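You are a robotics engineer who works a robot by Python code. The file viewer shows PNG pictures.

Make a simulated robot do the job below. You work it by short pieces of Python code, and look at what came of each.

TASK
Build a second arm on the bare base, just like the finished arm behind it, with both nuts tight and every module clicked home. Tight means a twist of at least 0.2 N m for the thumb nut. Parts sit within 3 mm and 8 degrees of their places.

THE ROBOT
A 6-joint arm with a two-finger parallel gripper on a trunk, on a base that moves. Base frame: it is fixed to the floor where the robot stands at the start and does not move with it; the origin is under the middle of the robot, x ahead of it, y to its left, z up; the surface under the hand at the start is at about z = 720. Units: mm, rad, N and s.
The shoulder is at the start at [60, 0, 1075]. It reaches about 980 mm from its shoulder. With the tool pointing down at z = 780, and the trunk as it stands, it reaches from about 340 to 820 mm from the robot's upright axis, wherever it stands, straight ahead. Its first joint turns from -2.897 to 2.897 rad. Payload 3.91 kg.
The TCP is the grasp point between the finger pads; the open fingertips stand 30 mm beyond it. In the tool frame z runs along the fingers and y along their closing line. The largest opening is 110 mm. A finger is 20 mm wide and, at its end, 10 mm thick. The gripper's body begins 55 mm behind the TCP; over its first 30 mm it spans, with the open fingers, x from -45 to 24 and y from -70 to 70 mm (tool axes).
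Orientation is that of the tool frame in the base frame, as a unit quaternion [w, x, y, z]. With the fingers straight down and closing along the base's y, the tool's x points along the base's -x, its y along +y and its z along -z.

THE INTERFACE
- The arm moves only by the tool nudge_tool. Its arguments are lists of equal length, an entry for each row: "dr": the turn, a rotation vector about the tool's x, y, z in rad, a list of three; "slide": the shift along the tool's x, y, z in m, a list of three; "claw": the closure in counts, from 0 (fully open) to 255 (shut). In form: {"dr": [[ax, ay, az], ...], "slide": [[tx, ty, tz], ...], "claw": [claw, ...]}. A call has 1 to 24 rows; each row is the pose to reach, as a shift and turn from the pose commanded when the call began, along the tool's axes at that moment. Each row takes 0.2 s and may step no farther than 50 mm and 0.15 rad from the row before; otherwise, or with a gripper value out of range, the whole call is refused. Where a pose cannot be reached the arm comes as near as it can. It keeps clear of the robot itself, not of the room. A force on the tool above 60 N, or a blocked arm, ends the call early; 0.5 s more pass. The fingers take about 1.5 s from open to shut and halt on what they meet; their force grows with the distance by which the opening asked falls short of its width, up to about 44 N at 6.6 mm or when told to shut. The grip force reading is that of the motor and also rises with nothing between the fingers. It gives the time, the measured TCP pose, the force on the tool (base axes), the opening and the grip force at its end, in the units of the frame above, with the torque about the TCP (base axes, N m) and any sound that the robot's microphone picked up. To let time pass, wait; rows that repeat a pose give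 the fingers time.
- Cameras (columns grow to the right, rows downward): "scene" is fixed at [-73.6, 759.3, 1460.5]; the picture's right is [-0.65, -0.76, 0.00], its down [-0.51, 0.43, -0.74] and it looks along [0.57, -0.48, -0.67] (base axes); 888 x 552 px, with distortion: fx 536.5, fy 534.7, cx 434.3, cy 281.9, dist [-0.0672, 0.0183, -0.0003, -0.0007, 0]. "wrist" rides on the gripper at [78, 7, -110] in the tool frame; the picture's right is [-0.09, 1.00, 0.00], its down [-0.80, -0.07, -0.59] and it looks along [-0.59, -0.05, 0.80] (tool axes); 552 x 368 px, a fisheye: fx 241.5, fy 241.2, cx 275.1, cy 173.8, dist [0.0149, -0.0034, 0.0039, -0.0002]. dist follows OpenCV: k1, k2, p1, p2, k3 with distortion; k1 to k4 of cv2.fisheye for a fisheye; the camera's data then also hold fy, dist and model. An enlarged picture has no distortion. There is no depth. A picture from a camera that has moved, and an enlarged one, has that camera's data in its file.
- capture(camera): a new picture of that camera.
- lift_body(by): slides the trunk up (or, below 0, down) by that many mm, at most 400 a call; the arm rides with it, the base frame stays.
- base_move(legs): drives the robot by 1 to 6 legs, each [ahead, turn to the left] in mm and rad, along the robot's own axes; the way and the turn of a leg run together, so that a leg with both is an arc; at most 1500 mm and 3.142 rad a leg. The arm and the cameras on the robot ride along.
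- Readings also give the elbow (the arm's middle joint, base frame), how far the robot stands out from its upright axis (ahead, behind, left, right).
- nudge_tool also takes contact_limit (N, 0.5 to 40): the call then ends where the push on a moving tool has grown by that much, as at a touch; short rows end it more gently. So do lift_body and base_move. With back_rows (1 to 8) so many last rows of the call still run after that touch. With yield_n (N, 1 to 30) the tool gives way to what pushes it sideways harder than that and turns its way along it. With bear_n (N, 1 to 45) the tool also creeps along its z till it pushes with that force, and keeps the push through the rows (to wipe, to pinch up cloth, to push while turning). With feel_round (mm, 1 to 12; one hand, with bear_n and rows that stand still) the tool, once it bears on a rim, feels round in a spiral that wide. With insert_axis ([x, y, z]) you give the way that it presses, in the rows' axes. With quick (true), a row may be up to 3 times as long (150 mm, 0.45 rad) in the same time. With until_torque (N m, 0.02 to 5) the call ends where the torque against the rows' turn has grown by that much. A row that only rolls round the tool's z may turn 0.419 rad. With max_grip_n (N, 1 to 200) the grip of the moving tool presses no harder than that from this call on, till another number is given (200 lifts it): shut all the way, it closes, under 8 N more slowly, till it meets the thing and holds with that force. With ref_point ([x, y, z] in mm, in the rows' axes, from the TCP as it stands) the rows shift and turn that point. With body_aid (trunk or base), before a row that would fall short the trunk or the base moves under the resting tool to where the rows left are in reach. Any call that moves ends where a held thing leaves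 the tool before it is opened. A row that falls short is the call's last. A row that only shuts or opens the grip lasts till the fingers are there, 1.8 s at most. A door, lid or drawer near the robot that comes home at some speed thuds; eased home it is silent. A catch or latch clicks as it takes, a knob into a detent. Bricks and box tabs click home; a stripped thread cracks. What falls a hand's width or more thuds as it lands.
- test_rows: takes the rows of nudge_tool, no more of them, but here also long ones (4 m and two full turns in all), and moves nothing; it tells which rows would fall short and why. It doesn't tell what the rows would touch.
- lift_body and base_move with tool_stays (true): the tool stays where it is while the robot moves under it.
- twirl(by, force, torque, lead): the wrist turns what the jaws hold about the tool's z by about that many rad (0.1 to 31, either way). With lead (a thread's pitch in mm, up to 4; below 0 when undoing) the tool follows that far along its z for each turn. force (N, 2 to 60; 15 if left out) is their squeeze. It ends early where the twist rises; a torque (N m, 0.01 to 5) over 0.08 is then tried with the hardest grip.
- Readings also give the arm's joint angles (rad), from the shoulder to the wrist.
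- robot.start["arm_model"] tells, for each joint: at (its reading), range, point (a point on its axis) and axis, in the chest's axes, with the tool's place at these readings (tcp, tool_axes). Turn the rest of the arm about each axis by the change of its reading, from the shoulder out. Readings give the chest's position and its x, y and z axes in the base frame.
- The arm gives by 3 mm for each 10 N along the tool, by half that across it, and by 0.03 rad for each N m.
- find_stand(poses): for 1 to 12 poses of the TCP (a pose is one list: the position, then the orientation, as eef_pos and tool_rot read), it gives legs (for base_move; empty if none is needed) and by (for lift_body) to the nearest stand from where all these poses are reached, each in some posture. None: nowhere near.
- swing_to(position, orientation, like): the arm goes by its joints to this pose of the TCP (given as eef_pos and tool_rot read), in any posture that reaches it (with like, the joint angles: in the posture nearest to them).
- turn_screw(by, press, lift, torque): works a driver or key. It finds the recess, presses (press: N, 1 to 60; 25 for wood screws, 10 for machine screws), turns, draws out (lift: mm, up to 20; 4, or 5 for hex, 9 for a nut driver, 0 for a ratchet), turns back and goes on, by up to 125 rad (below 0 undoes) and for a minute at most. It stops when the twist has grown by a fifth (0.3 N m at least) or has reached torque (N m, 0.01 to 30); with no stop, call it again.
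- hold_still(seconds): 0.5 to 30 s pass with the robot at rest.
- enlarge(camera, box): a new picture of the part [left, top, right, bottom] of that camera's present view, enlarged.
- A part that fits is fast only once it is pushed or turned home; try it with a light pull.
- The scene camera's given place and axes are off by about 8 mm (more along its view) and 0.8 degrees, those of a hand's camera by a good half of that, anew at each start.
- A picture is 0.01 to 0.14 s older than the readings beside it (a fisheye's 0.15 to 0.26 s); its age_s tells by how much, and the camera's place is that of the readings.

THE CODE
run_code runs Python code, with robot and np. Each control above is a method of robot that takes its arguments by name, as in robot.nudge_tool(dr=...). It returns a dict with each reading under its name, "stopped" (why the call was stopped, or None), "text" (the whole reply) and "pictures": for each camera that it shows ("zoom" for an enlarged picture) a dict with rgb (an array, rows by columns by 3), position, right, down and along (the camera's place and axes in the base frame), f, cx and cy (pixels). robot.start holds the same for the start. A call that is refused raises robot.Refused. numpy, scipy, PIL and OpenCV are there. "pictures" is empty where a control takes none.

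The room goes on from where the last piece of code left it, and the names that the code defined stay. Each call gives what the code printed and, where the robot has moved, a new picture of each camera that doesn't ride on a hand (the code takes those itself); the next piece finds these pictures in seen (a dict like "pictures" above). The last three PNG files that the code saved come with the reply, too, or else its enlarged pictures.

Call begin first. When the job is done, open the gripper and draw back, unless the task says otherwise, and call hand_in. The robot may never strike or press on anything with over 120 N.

Request:
begin()

```text
The code runs in /workdir/runs/start0.
clock: 0.0
eef_pos: [416.9, -99.9, 1034.7]
tool_rot: [0.0, 0.0, 1.0, -0.001]
force: [0.3, -0.2, 1.0]
wrist_torque: [-0.04, 0.01, 0.01]
width: 110.1
grip_force: 0.0
joint angles: [0.274, 0.101, 0.0, 2.234, 0.0, 0.806, -0.274]
elbow: [135.6, -18.4, 1467.5]
trunk travel left (down, up): [-500.0, 110.0]
robot x, y, heading: [1.2, 2.8, 0.006]
stands out: [472.0, 260.0, 263.0, 263.0]
chest position: [0.6, -0.3, 1075.2]
chest axes: [[1.0, 0.0, -0.0001], [0.0, 1.0, 0.0], [0.0001, 0.0, 1.0]]
at 0 s; pictures: scene
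```

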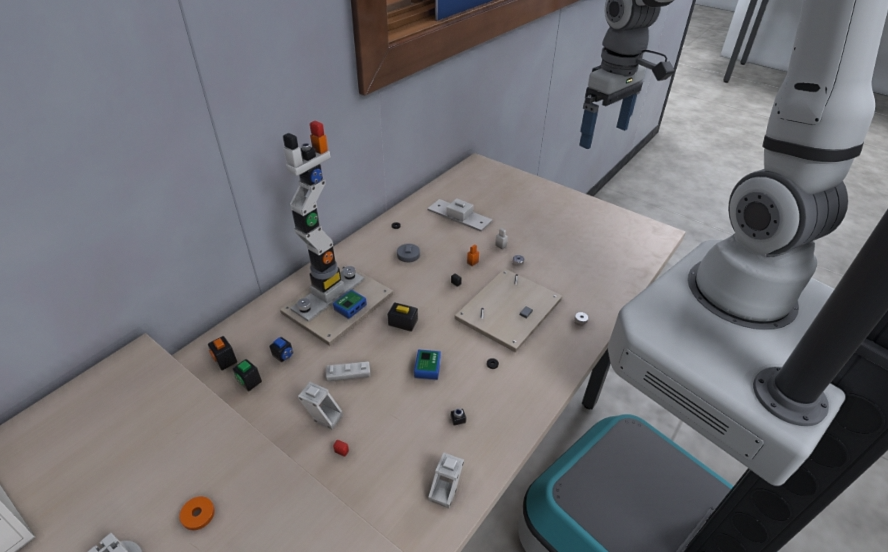

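```python
import cv2, json
from PIL import Image
print({k:(v if k not in('pictures',) else None) for k,v in robot.start.items()})
for k,v in robot.start['pictures'].items():
    print(k,{a:b for a,b in v.items() if a!='rgb'})
r=robot.enlarge(camera='scene',box=[250,110,410,350])
print(r['text'])
r=robot.enlarge(camera='scene',box=[380,180,610,380])
r=robot.enlarge(camera='scene',box=[190,320,510,520])
```

```text
{'stopped': None, 'text': 'clock: 0.0\neef_pos: [416.9, -99.9, 1034.7]\ntool_rot: [0.0, 0.0, 1.0, -0.001]\nforce: [0.3, -0.2, 1.0]\nwrist_torque: [-0.04, 0.01, 0.01]\nwidth: 110.1\ngrip_force: 0.0\njoint angles: [0.274, 0.101, 0.0, 2.234, 0.0, 0.806, -0.274]\nelbow: [135.6, -18.4, 1467.5]\ntrunk travel left (down, up): [-500.0, 110.0]\nrobot x, y, heading: [1.2, 2.8, 0.006]\nstands out: [472.0, 260.0, 263.0, 263.0]\nchest position: [0.6, -0.3, 1075.2]\nchest axes: [[1.0, 0.0, -0.0001], [0.0, 1.0, 0.0], [0.0001, 0.0, 1.0]]', 'clock': 0.0, 'eef_pos': [416.9, -99.9, 1034.7], 'tool_rot': [0.0, 0.0, 1.0, -0.001], 'force': [0.3, -0.2, 1.0], 'wrist_torque': [-0.04, 0.01, 0.01], 'width': 110.1, 'grip_force': 0.0, 'joint angles': [0.274, 0.101, 0.0, 2.234, 0.0, 0.806, -0.274], 'elbow': [135.6, -18.4, 1467.5], 'trunk travel left (down, up)': [-500.0, 110.0], 'robot x, y, heading': [1.2, 2.8, 0.006], 'stands out': [472.0, 260.0, 263.0, 263.0], 'chest position': [0.6, -0.3, 1075.2], 'chest axes': [[1.0, 0.0, -0.0001], [0.0, 1.0, 0.0], [0.0001, 0.0, 1.0]], 'pictures': None, 'arm_model': {'at': [0.27349, 0.10123, 0.0, 2.23367, 0.0, 0.80652, -0.27349], 'range': [[-2.86234, 2.86234], [-1.46608, 2.05949], [0.0, 0.0], [0.03491, 2.56563], [-2.86234, 2.86234], [-2.00713, 2.00713], [-3.00197, 3.00197]], 'point': [[59.9, 0.0, -159.8], [59.9, 0.0, 0.2], [71.6, -3.3, 119.5], [135.0, -21.1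, 394.3], [242.5, -51.2, 339.7], [417.4, -100.3, 165.6], [417.5, -100.3, 95.6]], 'axis': [[0.0001, 0.0, -1.0], [0.2701, 0.9628, 0.0], [0.0, 0.0, 0.0], [0.2701, 0.9628, 0.0], [0.6952, -0.195, -0.6919], [0.27, 0.9629, 0.0], [0.0001, 0.0, -1.0]], 'slides': [False, False, False, False, False, False, False], 'tcp': [417.5, -100.3, -39.4], 'tool_axes': [[-1.0, -0.0001, -0.0001], [-0.0001, 1.0, 0.0], [0.0001, 0.0, -1.0]]}}
scene {'position': array([ -73.6,  759.3, 1460.5]), 'right': array([-0.6458, -0.7635,  0.    ]), 'down': array([-0.5127,  0.4337, -0.741 ]), 'along': array([ 0.5658, -0.4785, -0.6715]), 'f': 536.5, 'cx': 434.3, 'cy': 281.9, 'fy': 534.7, 'dist': array([-0.0672,  0.0183, -0.0003, -0.0007,  0.    ]), 'model': 'radial', 'age_s': 0.036}
wrist {'position': array([ 338.4,  -93.1, 1146. ]), 'right': array([ 8.800e-02,  9.961e-01, -8.000e-04]), 'down': array([ 0.8007, -0.0703,  0.5949]), 'along': array([ 0.5926, -0.0529, -0.8038]), 'f': 241.5, 'cx': 275.1, 'cy': 173.8, 'fy': 241.2, 'dist': array([ 0.0149, -0.0034,  0.0039, -0.0002]), 'model': 'fisheye', 'age_s': 0.158}
2.25 times; it has an f, cx and cy of its own
at 0 s; pictures: 002_zoom.png, 003_zoom.png, 004_zoom.png
```

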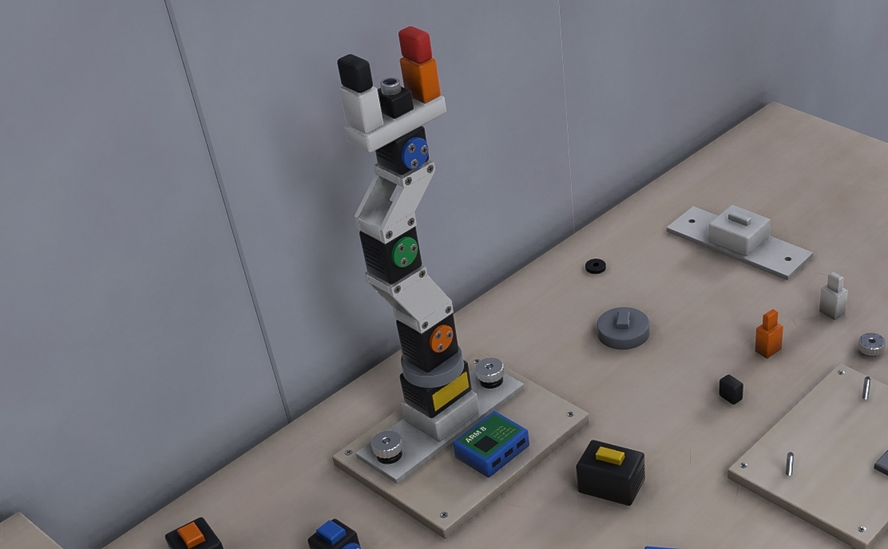

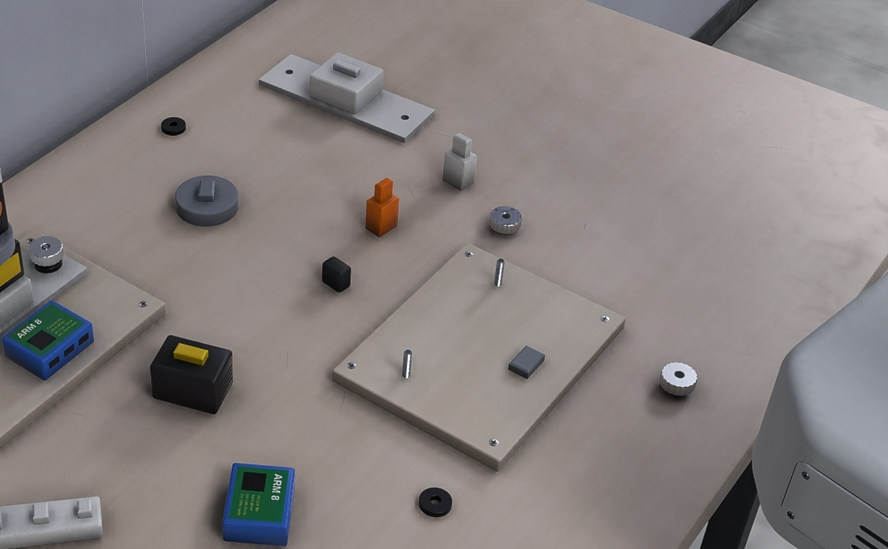

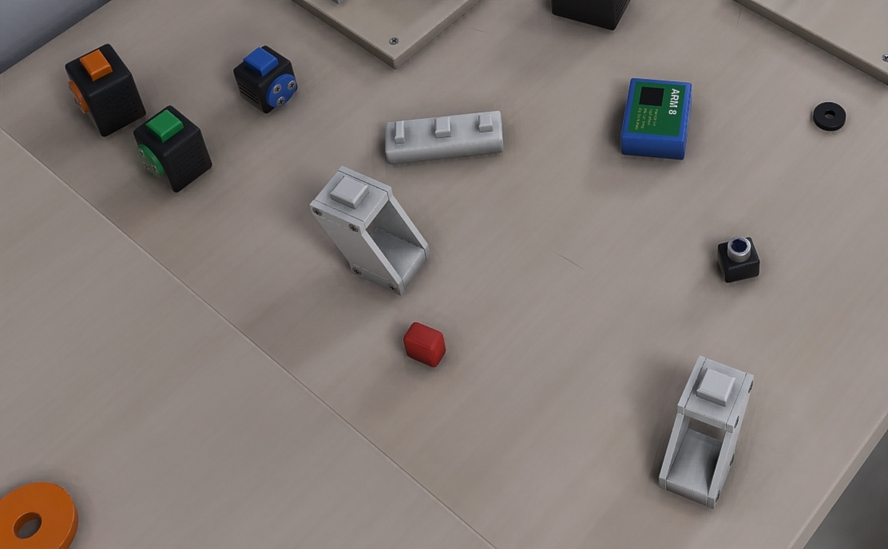

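```python
import time
r=robot.enlarge(camera='scene',box=[260,115,370,205])
r=robot.enlarge(camera='scene',box=[260,180,380,275])
r=robot.enlarge(camera='scene',box=[270,245,400,345])
```

```text
at 0 s; pictures: 005_zoom.png, 006_zoom.png, 007_zoom.png
```

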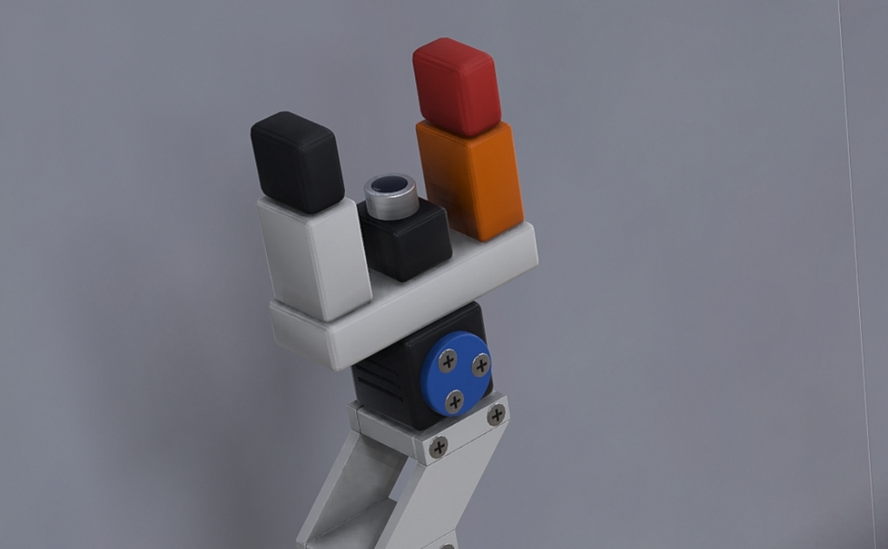

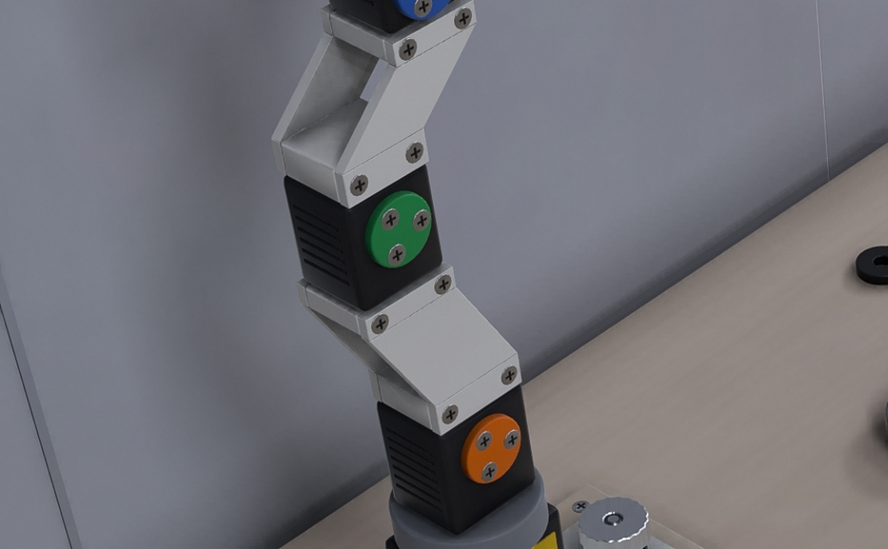

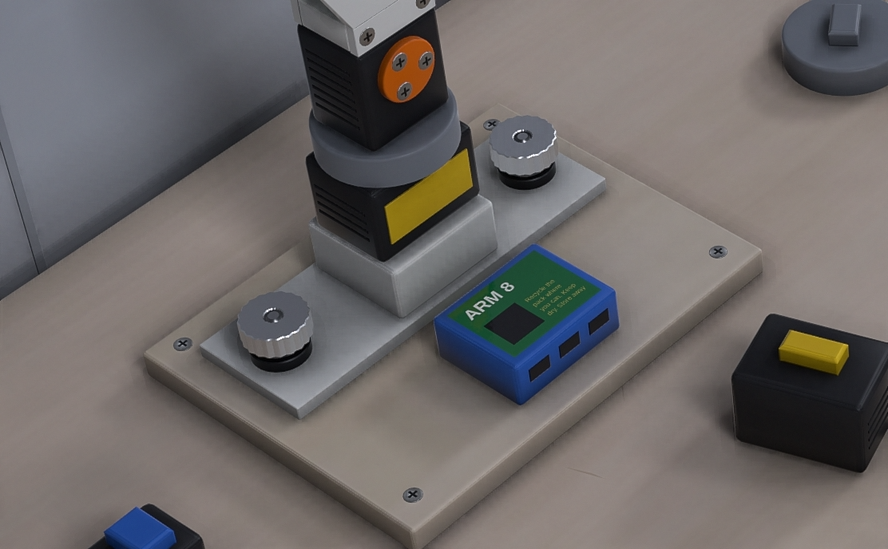

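```python
r=robot.capture(camera='wrist')
Image.fromarray(r['pictures']['wrist']['rgb']).resize((1104,736),Image.LANCZOS).save('w.png')
print(r['text'])
print({a:b for a,b in r['pictures']['wrist'].items() if a!='rgb'})
```

```text
taken
{'position': array([ 338.4,  -93.1, 1146. ]), 'right': array([ 8.800e-02,  9.961e-01, -8.000e-04]), 'down': array([ 0.8007, -0.0703,  0.5949]), 'along': array([ 0.5926, -0.0529, -0.8038]), 'f': 241.5, 'cx': 275.1, 'cy': 173.8, 'fy': 241.2, 'dist': array([ 0.0149, -0.0034,  0.0039, -0.0002]), 'model': 'fisheye', 'age_s': 0.158}
at 0 s; pictures: w.png
```

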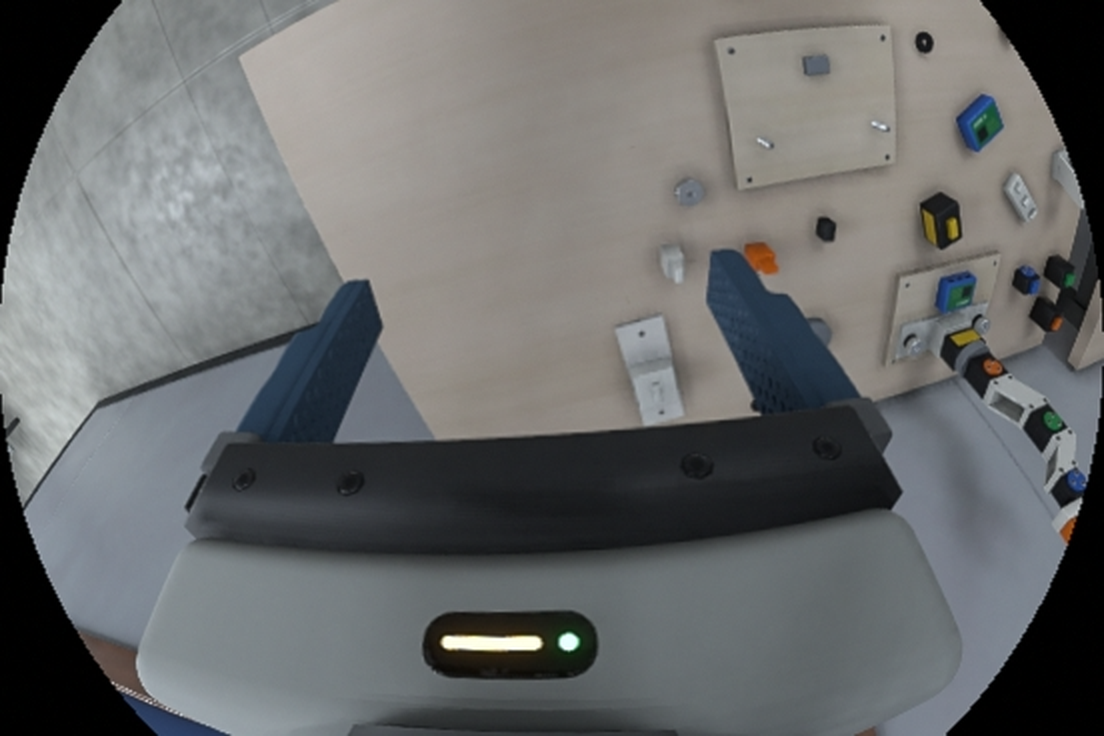

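```python
from scipy.spatial.transform import Rotation as Rot
from scipy.optimize import least_squares
np.set_printoptions(precision=2,suppress=True,linewidth=160)
def camR(p): return np.array([p['right'],p['down'],p['along']]).T
def unproj(p,uv):
    uv=np.atleast_2d(np.array(uv,float))
    fy=p.get('fy',p['f'])
    K=np.array([[p['f'],0,p['cx']],[0,fy,p['cy']],[0,0,1]])
    m=p.get('model')
    if m=='fisheye':
        x=(uv[:,0]-p['cx'])/p['f']; y=(uv[:,1]-p['cy'])/fy
        td=np.hypot(x,y); th=td.copy(); k=p['dist']
        for _ in range(10):
            f=th*(1+k[0]*th**2+k[1]*th**4+k[2]*th**6+k[3]*th**8)-td
            df=1+3*k[0]*th**2+5*k[1]*th**4+7*k[2]*th**6+9*k[3]*th**8
            th-=f/df
        s=np.sin(th)/np.maximum(td,1e-9)
        d=np.c_[x*s,y*s,np.cos(th)]
    elif m=='radial':
        n=cv2.undistortPoints(uv.reshape(-1,1,2),K,np.array(p['dist'])).reshape(-1,2)
        d=np.c_[n,np.ones(len(n))]
    else:
        d=np.c_[(uv[:,0]-p['cx'])/p['f'],(uv[:,1]-p['cy'])/fy,np.ones(len(uv))]
    d=d/np.linalg.norm(d,axis=1,keepdims=True)
    return d@camR(p).T
def proj(p,P):
    P=np.atleast_2d(np.array(P,float))
    c=(P-p['position'])@camR(p)
    fy=p.get('fy',p['f']); m=p.get('model')
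    if m=='fisheye':
        r=np.hypot(c[:,0],c[:,1]); th=np.arctan2(r,c[:,2]); k=p['dist']
        td=th*(1+k[0]*th**2+k[1]*th**4+k[2]*th**6+k[3]*th**8)
        s=td/np.maximum(r,1e-9); x=c[:,0]*s; y=c[:,1]*s
    else:
        x=c[:,0]/c[:,2]; y=c[:,1]/c[:,2]
        if m=='radial':
            k1,k2,p1,p2,k3=p['dist']; r2=x*x+y*y
            a=1+k1*r2+k2*r2*r2+k3*r2**3
            x,y=x*a+2*p1*x*y+p2*(r2+2*x*x), y*a+p1*(r2+2*y*y)+2*p2*x*y
    return np.c_[x*p['f']+p['cx'],y*fy+p['cy']]
def onz(p,uv,z):
    d=unproj(p,uv); t=(z-p['position'][2])/d[:,2]
    return p['position']+d*t[:,None]
S0=robot.start['pictures']['scene']
pts={'foot':(460,215,725),'washer1':(396,226,723),'disc':(408,252,728),'orangef':(473,262,720),'whitef':(501,246,720),'nut1':(518,260,728),'blacktip':(456,281,728),'nut2':(581,318,730),'washer2':(492,364,723),'yellow':(403,318,735),'ctrl':(428,364,732),'palm':(348,371,728),'cam':(458,417,728),'linkA':(327,418,722),'linkB':(443,495,722),'red':(341,449,728),'blue':(282,350,732),'green':(247,376,735),'orange':(222,354,735),'studA':(482,317,732),'studB':(515,283,732),'tab':(526,312,735),'c1':(456,315,732),'c2':(506,270,732),'c3':(562,296,732),'c4':(516,348,732),'r1':(280,310,732),'r2':(330,341,732),'r3':(393,290,732),'rnut1':(304,304,755),'rnut2':(348,271,755)}
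for k,(u,v,z) in pts.items(): print(k,onz(S0,(u,v),z)[0])
print(robot.start['arm_model'])
```

```text
foot [687.78  35.53 725.  ]
washer1 [752.83 176.55 723.  ]
disc [654.35 218.32 728.  ]
orangef [545.42 127.08 720.  ]
whitef [545.61  41.37 720.  ]
nut1 [481.55  55.87 728.  ]
blacktip [517.14 201.81 728.  ]
nut2 [283.98  92.34 730.  ]
washer2 [318.08 295.46 723.  ]
yellow [498.37 352.45 735.  ]
ctrl [385.06 385.69 732.  ]
palm [464.46 498.9  728.  ]
cam [273.19 416.47 728.  ]
linkA [410.25 576.14 722.  ]
linkB [191.77 518.45 722.  ]
red [345.15 590.98 728.  ]
blue [576.98 564.55 732.  ]
green [560.71 639.75 735.  ]
orange [634.63 652.27 735.  ]
studA [406.5  235.37 732.  ]
studB [432.34 117.8  732.  ]
tab [359.87 164.46 735.  ]
c1 [442.17 269.29 732.  ]
c2 [472.27 102.69 732.  ]
c3 [345.74  74.65 732.  ]
c4 [311.55 242.68 732.  ]
r1 [669.98 518.54 732.  ]
r2 [540.06 487.17 732.  ]
r3 [574.9  318.47 732.  ]
rnut1 [631.57 483.62 755.  ]
rnut2 [657.6  367.67 755.  ]
{'at': [0.27349, 0.10123, 0.0, 2.23367, 0.0, 0.80652, -0.27349], 'range': [[-2.86234, 2.86234], [-1.46608, 2.05949], [0.0, 0.0], [0.03491, 2.56563], [-2.86234, 2.86234], [-2.00713, 2.00713], [-3.00197, 3.00197]], 'point': [[59.9, 0.0, -159.8], [59.9, 0.0, 0.2], [71.6, -3.3, 119.5], [135.0, -21.1, 394.3], [242.5, -51.2, 339.7], [417.4, -100.3, 165.6], [417.5, -100.3, 95.6]], 'axis': [[0.0001, 0.0, -1.0], [0.2701, 0.9628, 0.0], [0.0, 0.0, 0.0], [0.2701, 0.9628, 0.0], [0.6952, -0.195, -0.6919], [0.27, 0.9629, 0.0], [0.0001, 0.0, -1.0]], 'slides': [False, False, False, False, False, False, False], 'tcp': [417.5, -100.3, -39.4], 'tool_axes': [[-1.0, -0.0001, -0.0001], [-0.0001, 1.0, 0.0], [0.0001, 0.0, -1.0]]}
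at 0 s; pictures: none, as the robot has not moved
```

```python
RD=np.diag([-1.,1.,-1.])
def Rz(a): return Rot.from_euler('z',a).as_matrix()
def Rdown(yawdeg,tilt=0):
    # tilt>0: camera looks more straight down (turn about tool y)
    return Rz(np.radians(yawdeg))@RD@Rot.from_euler('y',np.radians(tilt)).as_matrix()
def q2R(q): return Rot.from_quat([q[1],q[2],q[3],q[0]]).as_matrix()
def R2q(R):
    q=Rot.from_matrix(R).as_quat(); return [float(q[3]),float(q[0]),float(q[1]),float(q[2])]
class St: pass
st=St(); st.last=robot.start; st.claw=0
st.p=np.array(robot.start['eef_pos']); st.R=q2R(robot.start['tool_rot'])   # commanded estimate
def mp(): return np.array(st.last['eef_pos'])
def mR(): return q2R(st.last['tool_rot'])
def yawof(R):
    y=R[:,1]; return np.degrees(np.arctan2(-y[0],y[1]))
def w2c(w): return int(round(np.clip((110-w)/110*255,0,255)))
def rep(r,tag=''):
    R=q2R(r['tool_rot'])
    extra=[l for l in r['text'].split('\n') if not any(l.startswith(s) for s in('clock','eef_pos','tool_rot','force:','wrist_torque','width','grip_force','joint angles','elbow','trunk travel','robot x','stands out','chest'))]
    print(tag,'t%.0f'%r['clock'],'p',np.array(r['eef_pos']),'yaw %.2f'%yawof(R),'z',np.round(np.degrees(R[:2,2]),2),'F',r['force'],'T',r['wrist_torque'],'w',r['width'],'g',r['grip_force'],'stop',r['stopped'],' | '.join(extra))
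def rows_to(p,R,step=40,rstep=0.12,ease=True,p0=None,R0=None):
    p0=st.p if p0 is None else p0; R0=st.R if R0 is None else R0
    d=R0.T@(np.array(p,float)-p0); rv=Rot.from_matrix(R0.T@R).as_rotvec()
    n=int(np.ceil(max(np.linalg.norm(d)/step,np.linalg.norm(rv)/rstep,1)))
    s=np.arange(1,n+1)/n
    if ease and n>=3:
        w=np.ones(n+2); w[0]=w[-1]=0.33; w[1]=w[-2]=0.67
        s=np.cumsum(w)/w.sum()
    return [list(map(float,rv*a)) for a in s],[list(map(float,d*a/1000)) for a in s]
def nudge(dr,sl,claw=None,**kw):
    if claw is None: claw=st.claw
    cl=[int(claw)]*len(dr) if np.isscalar(claw) else [int(c) for c in claw]
    r=robot.nudge_tool(dr=dr,slide=sl,claw=cl,**kw)
    st.claw=cl[-1]; st.last=r
    if r['stopped'] or any(k in kw for k in('bear_n','yield_n','body_aid')):
        st.p=mp(); st.R=mR()
    else:
        st.p=st.p+st.R@np.array(sl[-1])*1000; st.R=st.R@Rot.from_rotvec(dr[-1]).as_matrix()
    return r
def goto(p,R=None,step=40,rstep=0.12,claw=None,quiet=False,**kw):
    R=st.R if R is None else R
    p=np.array(p,float)
    while True:
        dr,sl=rows_to(p,R,step,rstep)
        more=len(dr)>24
        r=nudge(dr[:24],sl[:24],claw,**kw)
        if r['stopped'] or not more: break
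    if not quiet or r['stopped']: rep(r,'goto')
    return r
def test(p,R):
    d=st.R.T@(np.array(p,float)-st.p); rv=Rot.from_matrix(st.R.T@R).as_rotvec()
    return robot.test_rows(dr=[list(map(float,rv))],slide=[list(map(float,d/1000))],claw=[st.claw])['text']
def save(im,name,s=1):
    im=Image.fromarray(im) if isinstance(im,np.ndarray) else im
    if s!=1: im=im.resize((int(im.width*s),int(im.height*s)),Image.LANCZOS)
    im.save(name)
def cap(name=None):
    p=robot.capture(camera='wrist')['pictures']['wrist']
    if name: save(p['rgb'],name,2)
    return p
for uv in [(684,232),(460,550),(474,154),(172,354),(146,334),(400,551)]: print(uv,onz(S0,uv,720))
print(Rdown(0,20)@np.array([-0.59,-0.05,0.8]))
print(test((420,170,920),Rdown(12)))
r=goto((420,170,920),Rdown(12))
print(r['text'], st.p)
W=cap('w.png')
z=robot.enlarge(camera='wrist',box=[150,0,400,170])
print(z['text'],{a:b for a,b in z['pictures']['zoom'].items() if a!='rgb'},z['pictures']['zoom']['rgb'].shape)
save(z['pictures']['zoom']['rgb'],'z.png',2)
```

```text
(684, 232) [[ 306.94 -325.04  720.  ]]
(460, 550) [[118.84 551.39 720.  ]]
(474, 154) [[ 888.05 -200.11  720.  ]]
(172, 354) [[708.22 721.13 720.  ]]
(146, 334) [[789.25 741.77 720.  ]]
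(400, 551) [[169.64 613.46 720.  ]]
[ 0.28 -0.05 -0.95]
every row is in reach
goto t3 p [420.7 169.7 922.1] yaw 11.93 z [ 0.13 -0.1 ] F [0.6, 0.0, 0.5] T [0.01, 0.0, 0.0] w 110.1 g 0.0 stop None joints allow a turn about the tool's z of: [2.793, -3.142]
clock: 2.6
eef_pos: [420.7, 169.7, 922.1]
tool_rot: [0.001, -0.104, 0.995, -0.001]
force: [0.6, 0.0, 0.5]
wrist_torque: [0.01, 0.0, 0.0]
width: 110.1
grip_force: 0.0
joint angles: [-0.442, 0.384, 0.0, 2.248, -0.005, 0.51, 0.237]
elbow: [230.0, 82.5, 1432.6]
joints allow a turn about the tool's z of: [2.793, -3.142]
trunk travel left (down, up): [-500.0, 110.0]
robot x, y, heading: [1.2, 2.8, 0.006]
stands out: [479.0, 260.0, 263.0, 263.0]
chest position: [0.6, -0.4, 1075.3]
chest axes: [[1.0, 0.0, -0.0001], [0.0, 1.0, 0.0001], [0.0001, -0.0001, 1.0]] [420. 170. 920.]
1.63 times; it has an f, cx and cy of its own {'position': array([ 341.1,  160.3, 1032. ]), 'right': array([-0.12,  0.99, -0.  ]), 'down': array([0.8, 0.1, 0.6]), 'along': array([ 0.59,  0.07, -0.8 ]), 'f': 393.0, 'cx': 276.0, 'cy': 471.1, 'age_s': 0.165} (552, 552, 3)
at 3 s; pictures: scene, w.png, z.png
```

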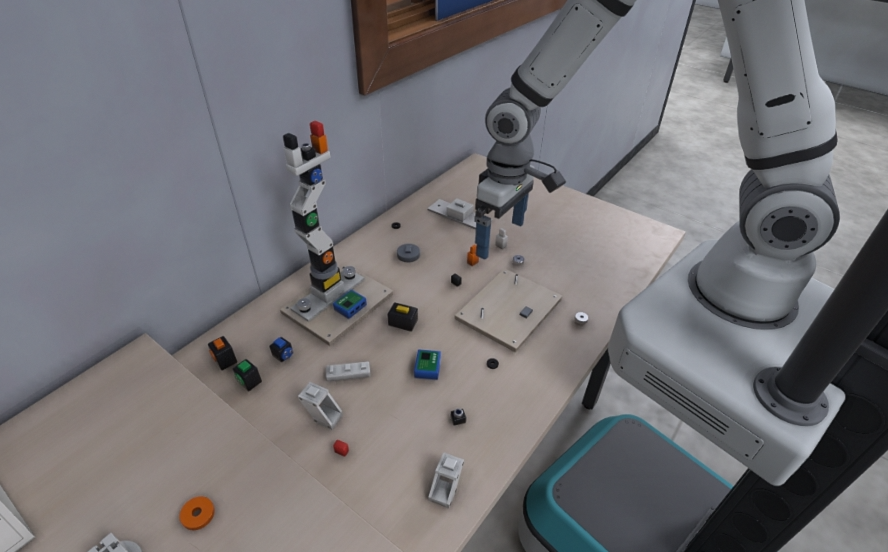

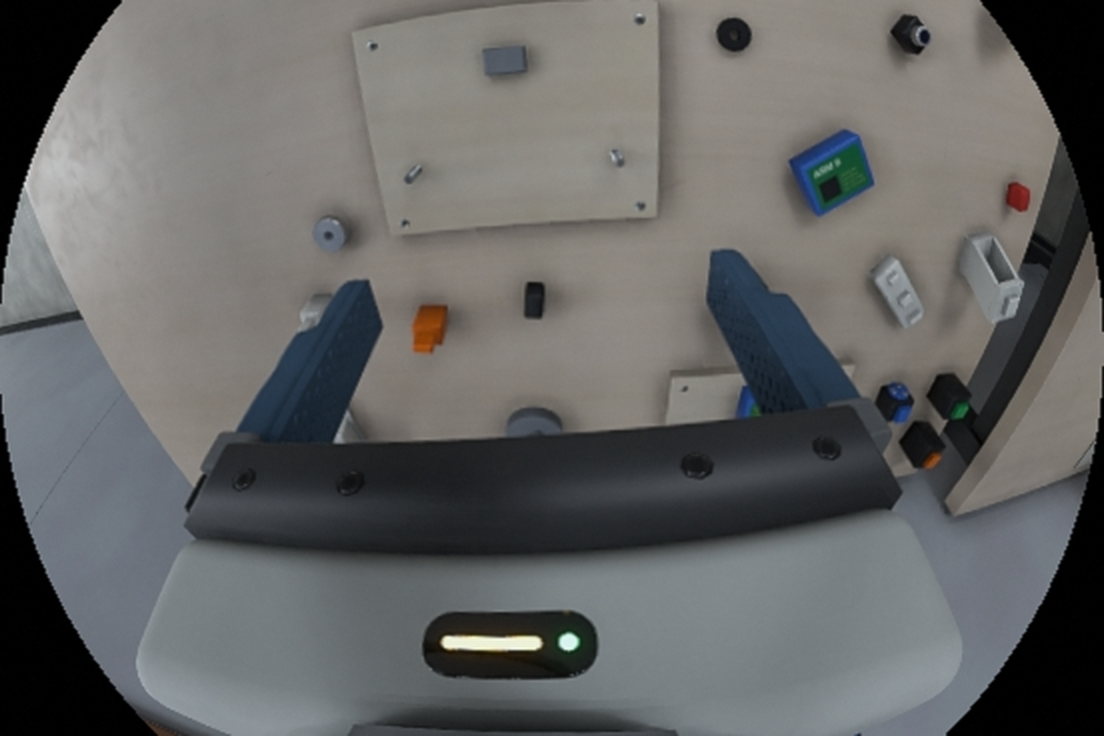

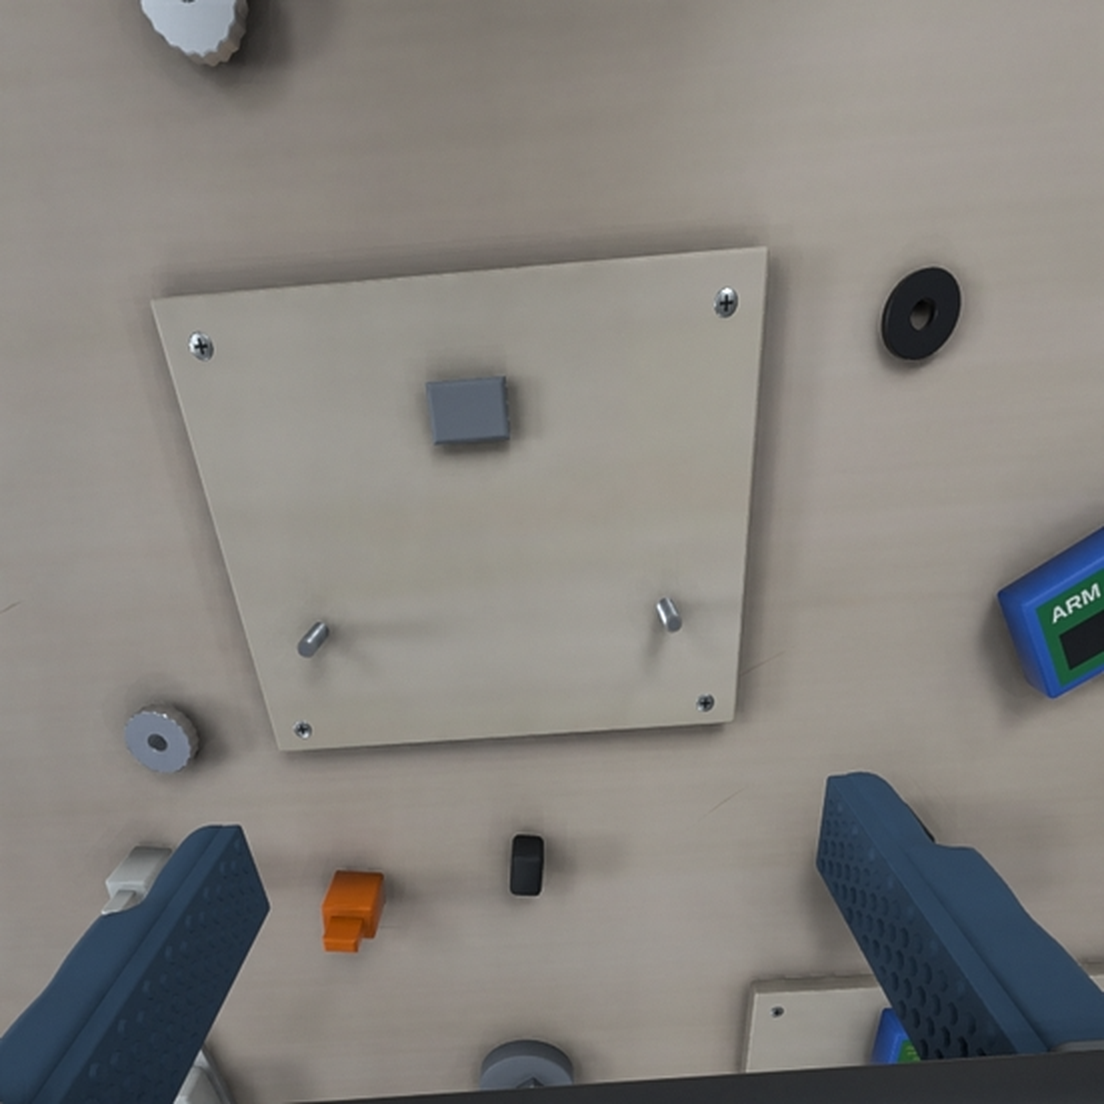

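```python
def zoomat(P,half=46,W=None,camera='wrist'):
    if W is None: W=cap() if camera=='wrist' else S0
    u,v=proj(W,P)[0]
    w,h=(552,368) if camera=='wrist' else (888,552)
    hx=half if camera=='wrist' else half*888/552
    hy=half
    b=[max(0,u-hx),max(0,v-hy),min(w,u+hx),min(h,v+hy)]
    z=robot.enlarge(camera=camera,box=[int(round(x)) for x in b])['pictures']['zoom']
    return z
def ortho(p,c,size=40,res=0.1,yaw=0):
    # top-down picture at height c[2]; up = +x(yaw), left = +y(yaw)
    sx,sy=(size,size) if np.isscalar(size) else size
    n=int(sx/res); m=int(sy/res)
    a=-(np.arange(n)-(n-1)/2)*res; b=-(np.arange(m)-(m-1)/2)*res
    A,B=np.meshgrid(a,b,indexing='ij')
    P=np.stack([A,B,0*A],-1).reshape(-1,3)@Rz(np.radians(yaw)).T+np.array(c,float)
    uv=proj(p,P).reshape(n,m,2).astype(np.float32)
    return cv2.remap(p['rgb'],uv[...,0],uv[...,1],cv2.INTER_CUBIC)
Z=z['pictures']['zoom']
scr=onz(Z,np.array([(201,346),(726,302),(705,703),(303,730)])/2,732)
print(scr)
t0=time.time()
zs=[zoomat(s,30,W) for s in scr]
print(time.time()-t0,[(q['f'],q['cx'],q['cy'],q['rgb'].shape) for q in zs])
save(np.vstack([np.hstack([q['rgb'] for q in zs[:2]]),np.hstack([q['rgb'] for q in zs[2:]])]),'a.png')
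save(np.hstack([ortho(q,s,16,0.05) for q,s in zip(zs,scr)]),'b.png')
print(zs[0]['right'],repr(zs[0]['position']),W['position'])
```

```text
[[351.64  53.37 732.  ]
 [322.02 209.27 732.  ]
 [440.86 231.75 732.  ]
 [471.05  76.2  732.  ]]
7.639296531677246 [(1349.9, 905.9, 1303.9, (552, 552, 3)), (1721.6, -118.7, 1586.2, (552, 552, 3)), (1920.0, -110.6, 879.8, (552, 552, 3)), (1862.1, 889.5, 797.0, (552, 552, 3))]
[-0.12  0.99 -0.  ] array([ 341.1,  160.3, 1032. ]) [ 341.1  160.3 1032. ]
at 3 s; pictures: a.png, b.png
```

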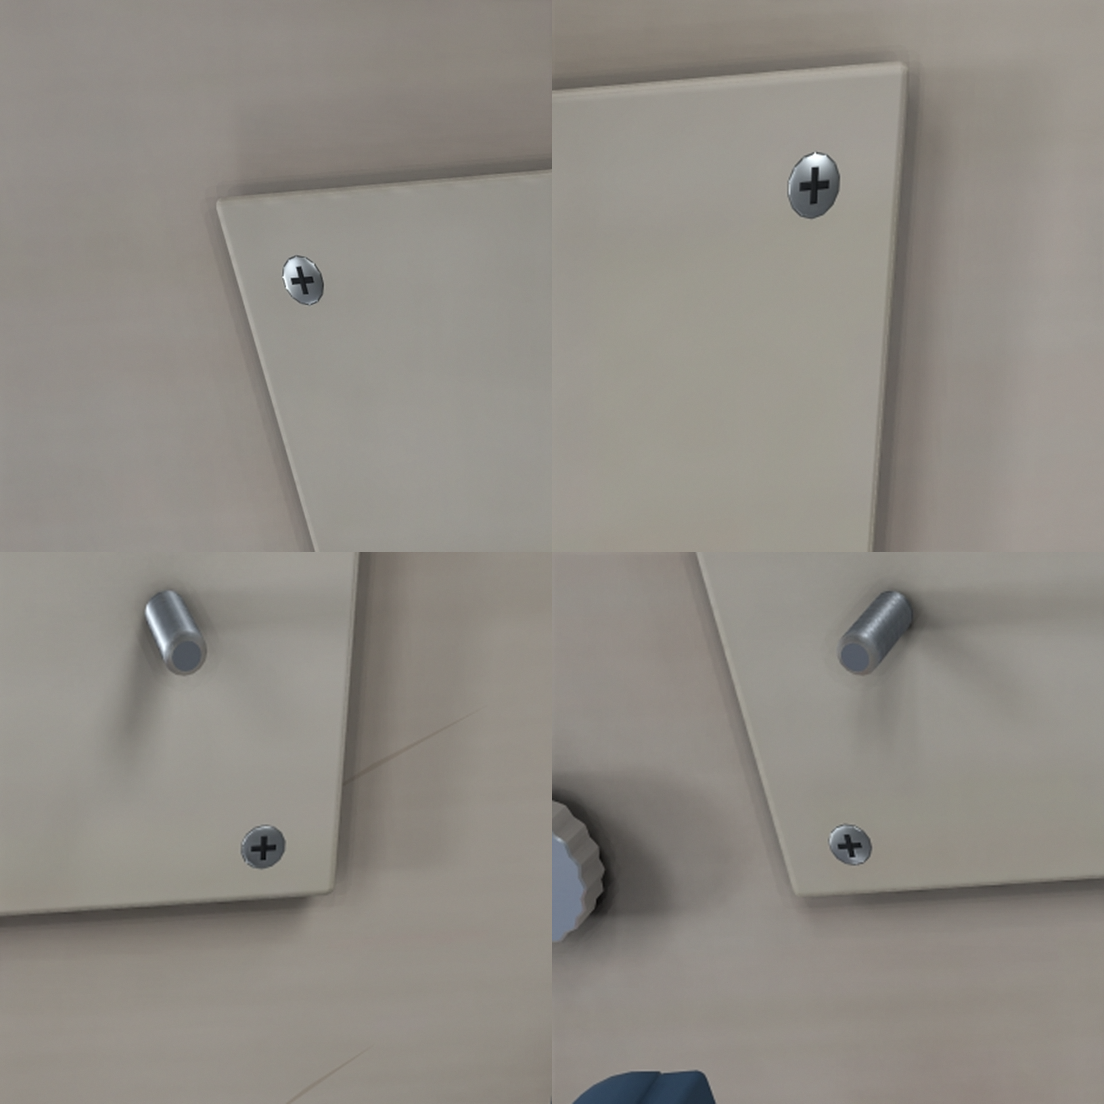

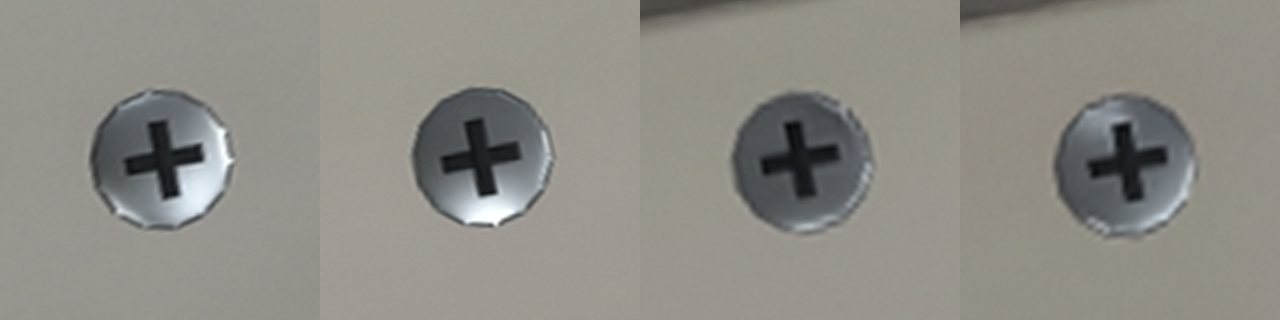

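```python
W0=robot.start['pictures']['wrist']
_R=q2R(robot.start['tool_rot'])
CAMR=_R.T@camR(W0); CAMP=np.array([78,7,-110.])
def toolcam():
    d=dict(W0); d['position']=CAMP; d['right'],d['down'],d['along']=CAMR.T; return d
def viewpose(c,yaw,tilt,d,uv=(275,75)):
    R=Rdown(yaw,tilt); ray=unproj(toolcam(),uv)[0]
    return np.array(c)-R@(CAMP+d*ray),R
def cross_t(res,ang):
    n=int(5/res)|1; s=8
    a=(np.arange(n*s)-(n*s-1)/2)*res/s
    X,Y=np.meshgrid(-a,-a,indexing='ij'); c,s_=np.cos(np.radians(ang)),np.sin(np.radians(ang))
    U=X*c+Y*s_; V=-X*s_+Y*c
    m=((abs(U)<2)&(abs(V)<.45))|((abs(V)<2)&(abs(U)<.45))
    return cv2.resize((1-m).astype(np.float32),(n,n),interpolation=cv2.INTER_AREA)
def findcross(z,c,size=24,ang=10.7):
    res=0.08
    o=ortho(z,c,size,res); g=np.log(cv2.cvtColor(o,cv2.COLOR_RGB2GRAY).astype(np.float32)+10)
    T=cross_t(res,ang); m=cv2.matchTemplate(g,T,cv2.TM_CCOEFF_NORMED)
    _,mx,_,(j,i)=cv2.minMaxLoc(m)
    n=o.shape[0]; h=(T.shape[0]-1)/2
    P=np.array(c,float)+[-(i+h-(n-1)/2)*res,-(j+h-(n-1)/2)*res,0]
    return P,mx
obs=[]
def collect(pts,ids,ang=10.7):
    W=cap(); out=[]
    for s,k in zip(pts,ids):
        u,v=proj(W,s)[0]
        if not(15<u<537 and 5<v<200): continue
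        zz=zoomat(s,30,W); P,mx=findcross(zz,s,ang=ang)
        out.append((k,np.round(P-s,1)[:2].tolist(),round(mx,2)))
        if mx>0.6: obs.append(dict(k=k,pos=zz['position'].copy(),R=camR(zz),ray=unproj(zz,proj(zz,P))[0],eef=mp(),eR=mR()))
    print(out)
collect(scr,range(4))
bc=scr.mean(0)
for yaw,tilt,d in [(12,15,230),(55,10,250),(100,10,250),(140,5,260)]:
    p,R=viewpose(bc,yaw,tilt,d); print(p,test(p,R))
    goto(p,R); collect(scr,range(4))
```

```text
[(0, [0.0, -0.2], 0.85), (1, [0.1, -0.0], 0.85), (2, [0.0, 0.0], 0.92), (3, [-0.1, -0.4], 0.91)]
[450.47 151.47 835.39] every row is in reach
goto t4 p [452.1 151.7 835.5] yaw 11.81 z [-14.54  -2.99] F [0.1, -0.4, 0.4] T [0.01, -0.02, 0.04] w 110.1 g 0.1 stop None joints allow a turn about the tool's z of: [2.793, -2.967]
[(0, [0.4, 0.4], 0.89), (1, [0.1, 1.6], 0.81), (2, [-1.3, -0.7], 0.44), (3, [0.9, 0.8], 0.9)]
[423.72 177.78 859.73] every row is in reach
goto t6 p [424.9 178.6 861.2] yaw 54.97 z [-5.74 -8.01] F [-0.1, 0.1, -0.5] T [-0.01, 0.03, -0.01] w 110.1 g 0.1 stop None joints allow a turn about the tool's z of: [3.316, -2.618]
[(1, [4.3, 1.0], 0.8), (2, [4.0, 1.9], 0.94), (3, [4.4, 1.6], 0.92)]
[390.87 186.81 859.73] every row is in reach
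goto t8 p [391.7 186.5 861.7] yaw 100.00 z [ 1.5  -9.76] F [-0.5, 0.3, 0.0] T [-0.01, 0.0, 0.01] w 110.1 g 0.0 stop None joints allow a turn about the tool's z of: [3.84, -2.094]
[(1, [5.3, 5.2], 0.79), (2, [5.9, 7.6], 0.94), (3, [7.9, 6.0], 0.92)]
[373.38 164.62 873.02] every row is in reach
goto t11 p [375.2 164.7 872.6] yaw 140.20 z [ 3.98 -3.15] F [-0.4, 0.3, -0.1] T [-0.03, 0.0, 0.02] w 110.1 g 0.1 stop None joints allow a turn about the tool's z of: [4.538, -1.396]
[(0, [5.3, 8.8], 0.87), (1, [3.6, 8.9], 0.79), (2, [-7.0, 6.8], 0.28)]
at 11 s; pictures: scene, 045_zoom.png, 046_zoom.png, 047_zoom.png
```

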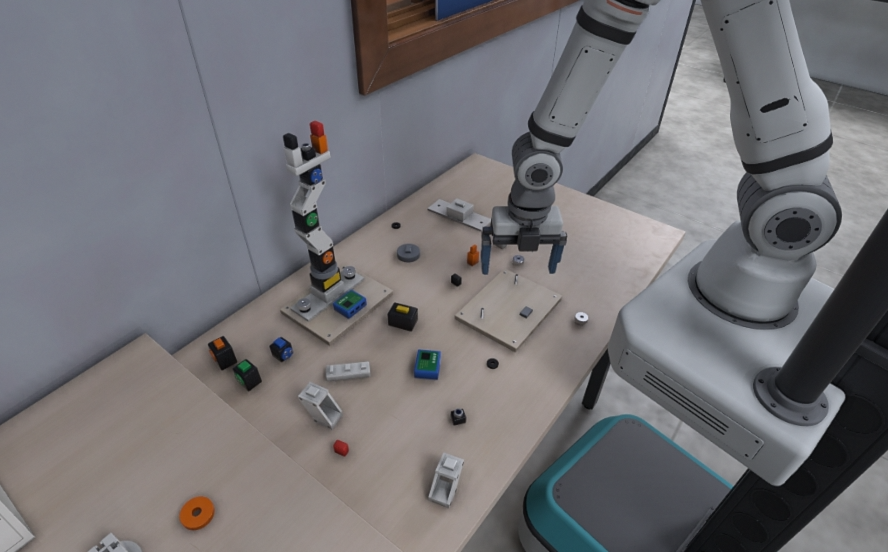

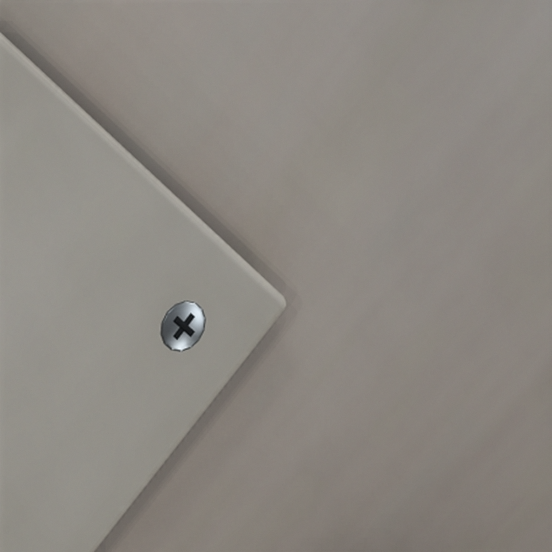

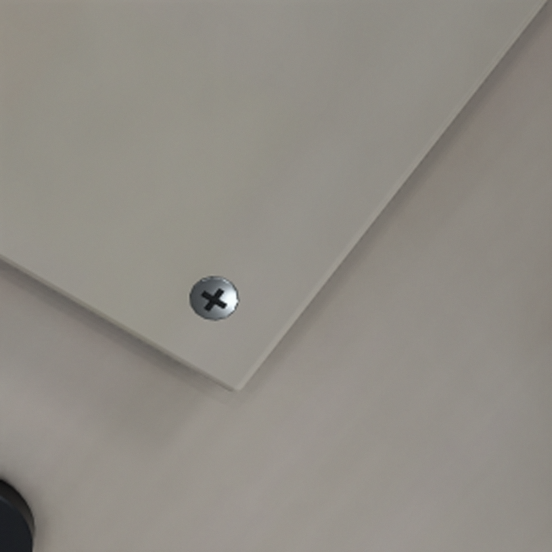

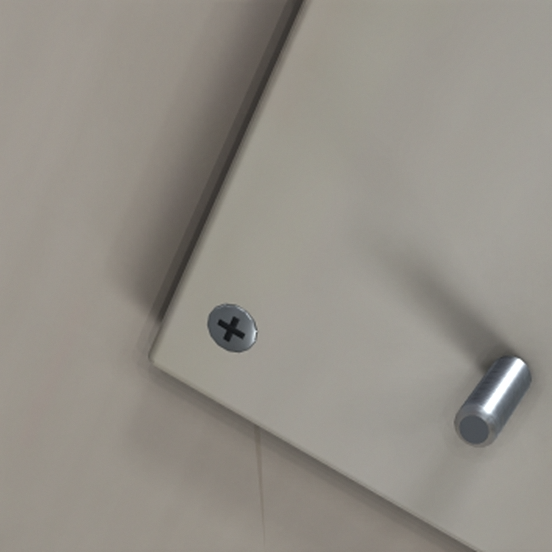

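```python
for yaw,tilt,d in [(170,0,330),(100,-10,330),(40,-15,330),(-20,10,280),(-70,5,260),(-110,0,300),(-30,25,330),(12,0,260)]:
    p,R=viewpose(bc,yaw,tilt,d,uv=(275,80)); t=test(p,R); print(p,t)
    if 'every row' not in t: continue
    goto(p,R); collect(scr+[2,3,0],range(4))
def solve(obs,verbose=True):
    ks=sorted(set(o['k'] for o in obs))
    def res(x):
        dR=Rot.from_rotvec(x[:3]).as_matrix(); out=[]
        for o in obs:
            P=x[6+3*ks.index(o['k']):][:3]
            pos=o['pos']+o['R']@x[3:6]; ray=o['R']@dR@o['R'].T@o['ray']
            v=P-pos; out+=list(v-ray*(v@ray))
        return np.array(out)
    x0=np.r_[np.zeros(6),np.array([KP[k] for k in ks]).ravel()]
    s=least_squares(res,x0,loss='soft_l1',f_scale=0.7)
    r=res(s.x).reshape(-1,3)
    cov=np.linalg.inv(s.jac.T@s.jac)*(r**2).sum()/(2*len(r)-len(x0))
    if verbose:
        print('rot deg',np.degrees(s.x[:3]),'t',s.x[3:6],'sd',np.degrees(np.sqrt(np.diag(cov))[:3]),np.sqrt(np.diag(cov))[3:9]); print(s.x[6:].reshape(-1,3)); 
        for o,q in zip(obs,r): print(o['k'],q,o['eR'].T@(o['pos']-o['eef']))
    return s.x,ks
KP={i:scr[i] for i in range(4)}
X,ks=solve(obs)
save(cap()['rgb'],'w.png',2)
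```

```text
[399.4  142.24 941.83] every row is in reach
goto t13 p [400.2 141.5 942.1] yaw 170.02 z [0.01 0.11] F [-0.8, 0.7, 0.7] T [0.0, 0.05, -0.01] w 110.1 g 0.1 stop None joints allow a turn about the tool's z of: [5.585, -0.349]
[(0, [3.2, 9.3], 0.85), (1, [2.3, 8.9], 0.78), (2, [2.3, 9.5], 0.82), (3, [2.0, 9.2], 0.88)]
[403.36 103.85 938.12] every row is in reach
goto t15 p [405.2 104.1 938.6] yaw 100.03 z [-1.84  9.89] F [0.5, 0.7, 0.2] T [-0.02, -0.05, -0.03] w 110.1 g 0.0 stop None joints allow a turn about the tool's z of: [4.887, -1.047]
[(0, [0.9, 6.7], 0.83), (1, [6.0, 8.0], 0.81), (2, [7.1, 5.0], 0.91), (3, [1.3, 2.7], 0.93)]
[352.63 105.76 933.9 ] would fall short: row 1 (row 1: joint 3 at its end (1 is at the shoulder); short by 15.0 mm and 0.297 rad; the last pose is in reach with the trunk moved by -100.0 mm; with body_aid the robot looks for a place from which the rows are in reach)
[430.88 128.85 889.31] every row is in reach
goto t20 p [432.1 128.8 890.6] yaw -19.90 z [-9.47  3.51] F [-1.2, 0.0, -0.6] T [0.03, -0.01, -0.02] w 110.1 g 0.1 stop None joints allow a turn about the tool's z of: [2.443, -3.491]
[(0, [-3.7, 0.0], 0.86), (2, [-4.0, 0.0], 0.94), (3, [-4.2, 0.0], 0.89)]
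[403.96 117.22 872.21] every row is in reach
goto t22 p [405.3 117.3 873.6] yaw -70.11 z [-1.82  4.77] F [0.1, 0.5, -0.1] T [-0.04, 0.0, 0.01] w 110.1 g 0.0 stop None joints allow a turn about the tool's z of: [1.745, -4.189]
[(0, [-7.2, 1.8], 0.86), (2, [-5.3, 3.0], 0.94), (3, [-6.7, 1.7], 0.86)]
[394.2  138.82 912.75] every row is in reach
goto t24 p [394.3 137.5 913.3] yaw -109.95 z [0.22 0.29] F [0.7, 0.1, -0.3] T [-0.01, 0.02, -0.02] w 110.1 g 0.1 stop None joints allow a turn about the tool's z of: [0.698, -5.236]
[(0, [-5.6, 6.0], 0.86), (1, [-5.1, 5.9], 0.83), (3, [-6.3, 5.3], 0.85)]
[470.75  99.57 923.45] every row is in reach
goto t28 p [470.6  99.5 924.3] yaw -30.08 z [-21.    12.35] F [0.1, -0.4, 0.0] T [-0.01, -0.02, -0.01] w 110.1 g 0.0 stop None joints allow a turn about the tool's z of: [2.443, -3.316]
[(0, [-4.4, -2.0], 0.86), (1, [-4.4, -2.1], 0.8), (2, [-4.6, -2.0], 0.87), (3, [-4.8, -1.6], 0.88)]
[410.57 144.04 873.99] every row is in reach
goto t30 p [410.5 145.  875.2] yaw 12.17 z [0.2  0.25] F [-0.2, 1.6, 0.1] T [0.02, 0.04, 0.0] w 110.1 g 0.1 stop None joints allow a turn about the tool's z of: [2.793, -3.142]
[(0, [-0.4, -2.0], 0.86), (1, [-2.7, -2.0], 0.86), (2, [-2.6, 0.1], 0.94), (3, [-0.0, -0.8], 0.91)]
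rot deg [ 0.47  1.33 -0.37] t [-0.29 -1.1  10.76] sd [0.4  0.68 1.22] [1.96 2.65 4.32 2.27 2.06 3.12]
[[356.22  62.66 734.02]
 [324.86 211.51 732.39]
 [439.44 236.48 730.68]
 [470.09  85.77 732.13]]
0 [ 0.35  0.39 -0.03] [  79.63    7.02 -110.06]
1 [ 0.4  -0.29  0.  ] [  79.63    7.02 -110.06]
2 [-0.18  0.33  0.18] [  79.63    7.02 -110.06]
3 [-0.03 -0.05  0.16] [  79.63    7.02 -110.06]
0 [-0.68  0.14  0.06] [  78.75    6.88 -110.15]
1 [-0.05  0.28  0.17] [  78.75    6.88 -110.15]
3 [0.22 0.15 0.02] [  78.75    6.88 -110.15]
1 [-0.42  0.87  0.37] [  79.39    6.58 -109.37]
2 [0.08 1.5  0.61] [  79.39    6.58 -109.37]
3 [-0.05 -0.04 -0.06] [  79.39    6.58 -109.37]
1 [ 0.11  0.2  -0.1 ] [  77.82    6.66 -110.62]
2 [ 0.63 -0.3  -0.12] [  77.82    6.66 -110.62]
3 [-1.71 -1.27 -0.35] [  77.82    6.66 -110.62]
0 [ 0.19  0.17 -0.08] [  76.25    6.8  -112.21]
1 [ 1.12  0.25 -0.26] [  76.25    6.8  -112.21]
0 [-1.6   0.65  0.54] [  77.88    5.66 -110.03]
1 [-1.05 -0.09  0.61] [  77.88    5.66 -110.03]
2 [-0.52 -0.02  0.22] [  77.88    5.66 -110.03]
3 [-1.74 -0.23  0.13] [  77.88    5.66 -110.03]
0 [ 4.14 -1.64 -0.98] [  77.33    9.35 -111.29]
1 [-0.42 -3.37 -2.02] [  77.33    9.35 -111.29]
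2 [-0.97 -0.87 -0.56] [  77.33    9.35 -111.29]
3 [2.58 0.34 0.76] [  77.33    9.35 -111.29]
0 [ 0.18 -1.39  0.51] [  79.77    6.35 -108.84]
2 [ 0.12 -0.57 -0.08] [  79.77    6.35 -108.84]
3 [ 0.47 -1.26  0.5 ] [  79.77    6.35 -108.84]
0 [ 1.18 -0.05 -0.13] [  78.71    6.07 -111.53]
2 [-0.17  0.73  0.24] [  78.71    6.07 -111.53]
3 [ 0.77  0.99 -0.08] [  78.71    6.07 -111.53]
0 [-0.02 -0.21  0.11] [  78.85    5.44 -109.81]
1 [-0.31  0.14  0.17] [  78.85    5.44 -109.81]
3 [ 0.12  1.01 -0.39] [  78.85    5.44 -109.81]
0 [-0.38  0.61  0.09] [  77.85    6.85 -110.24]
1 [-0.02 -0.41 -0.05] [  77.85    6.85 -110.24]
2 [-0.05  0.24  0.2 ] [  77.85    6.85 -110.24]
3 [-0.16  0.7   0.02] [  77.85    6.85 -110.24]
0 [-0.5   0.11 -0.12] [  79.18    7.15 -111.13]
1 [ 1.46  0.14 -0.06] [  79.18    7.15 -111.13]
2 [ 1.19 -1.22  0.05] [  79.18    7.15 -111.13]
3 [-0.67 -1.56 -0.03] [  79.18    7.15 -111.13]
at 30 s; pictures: scene, w.png
```

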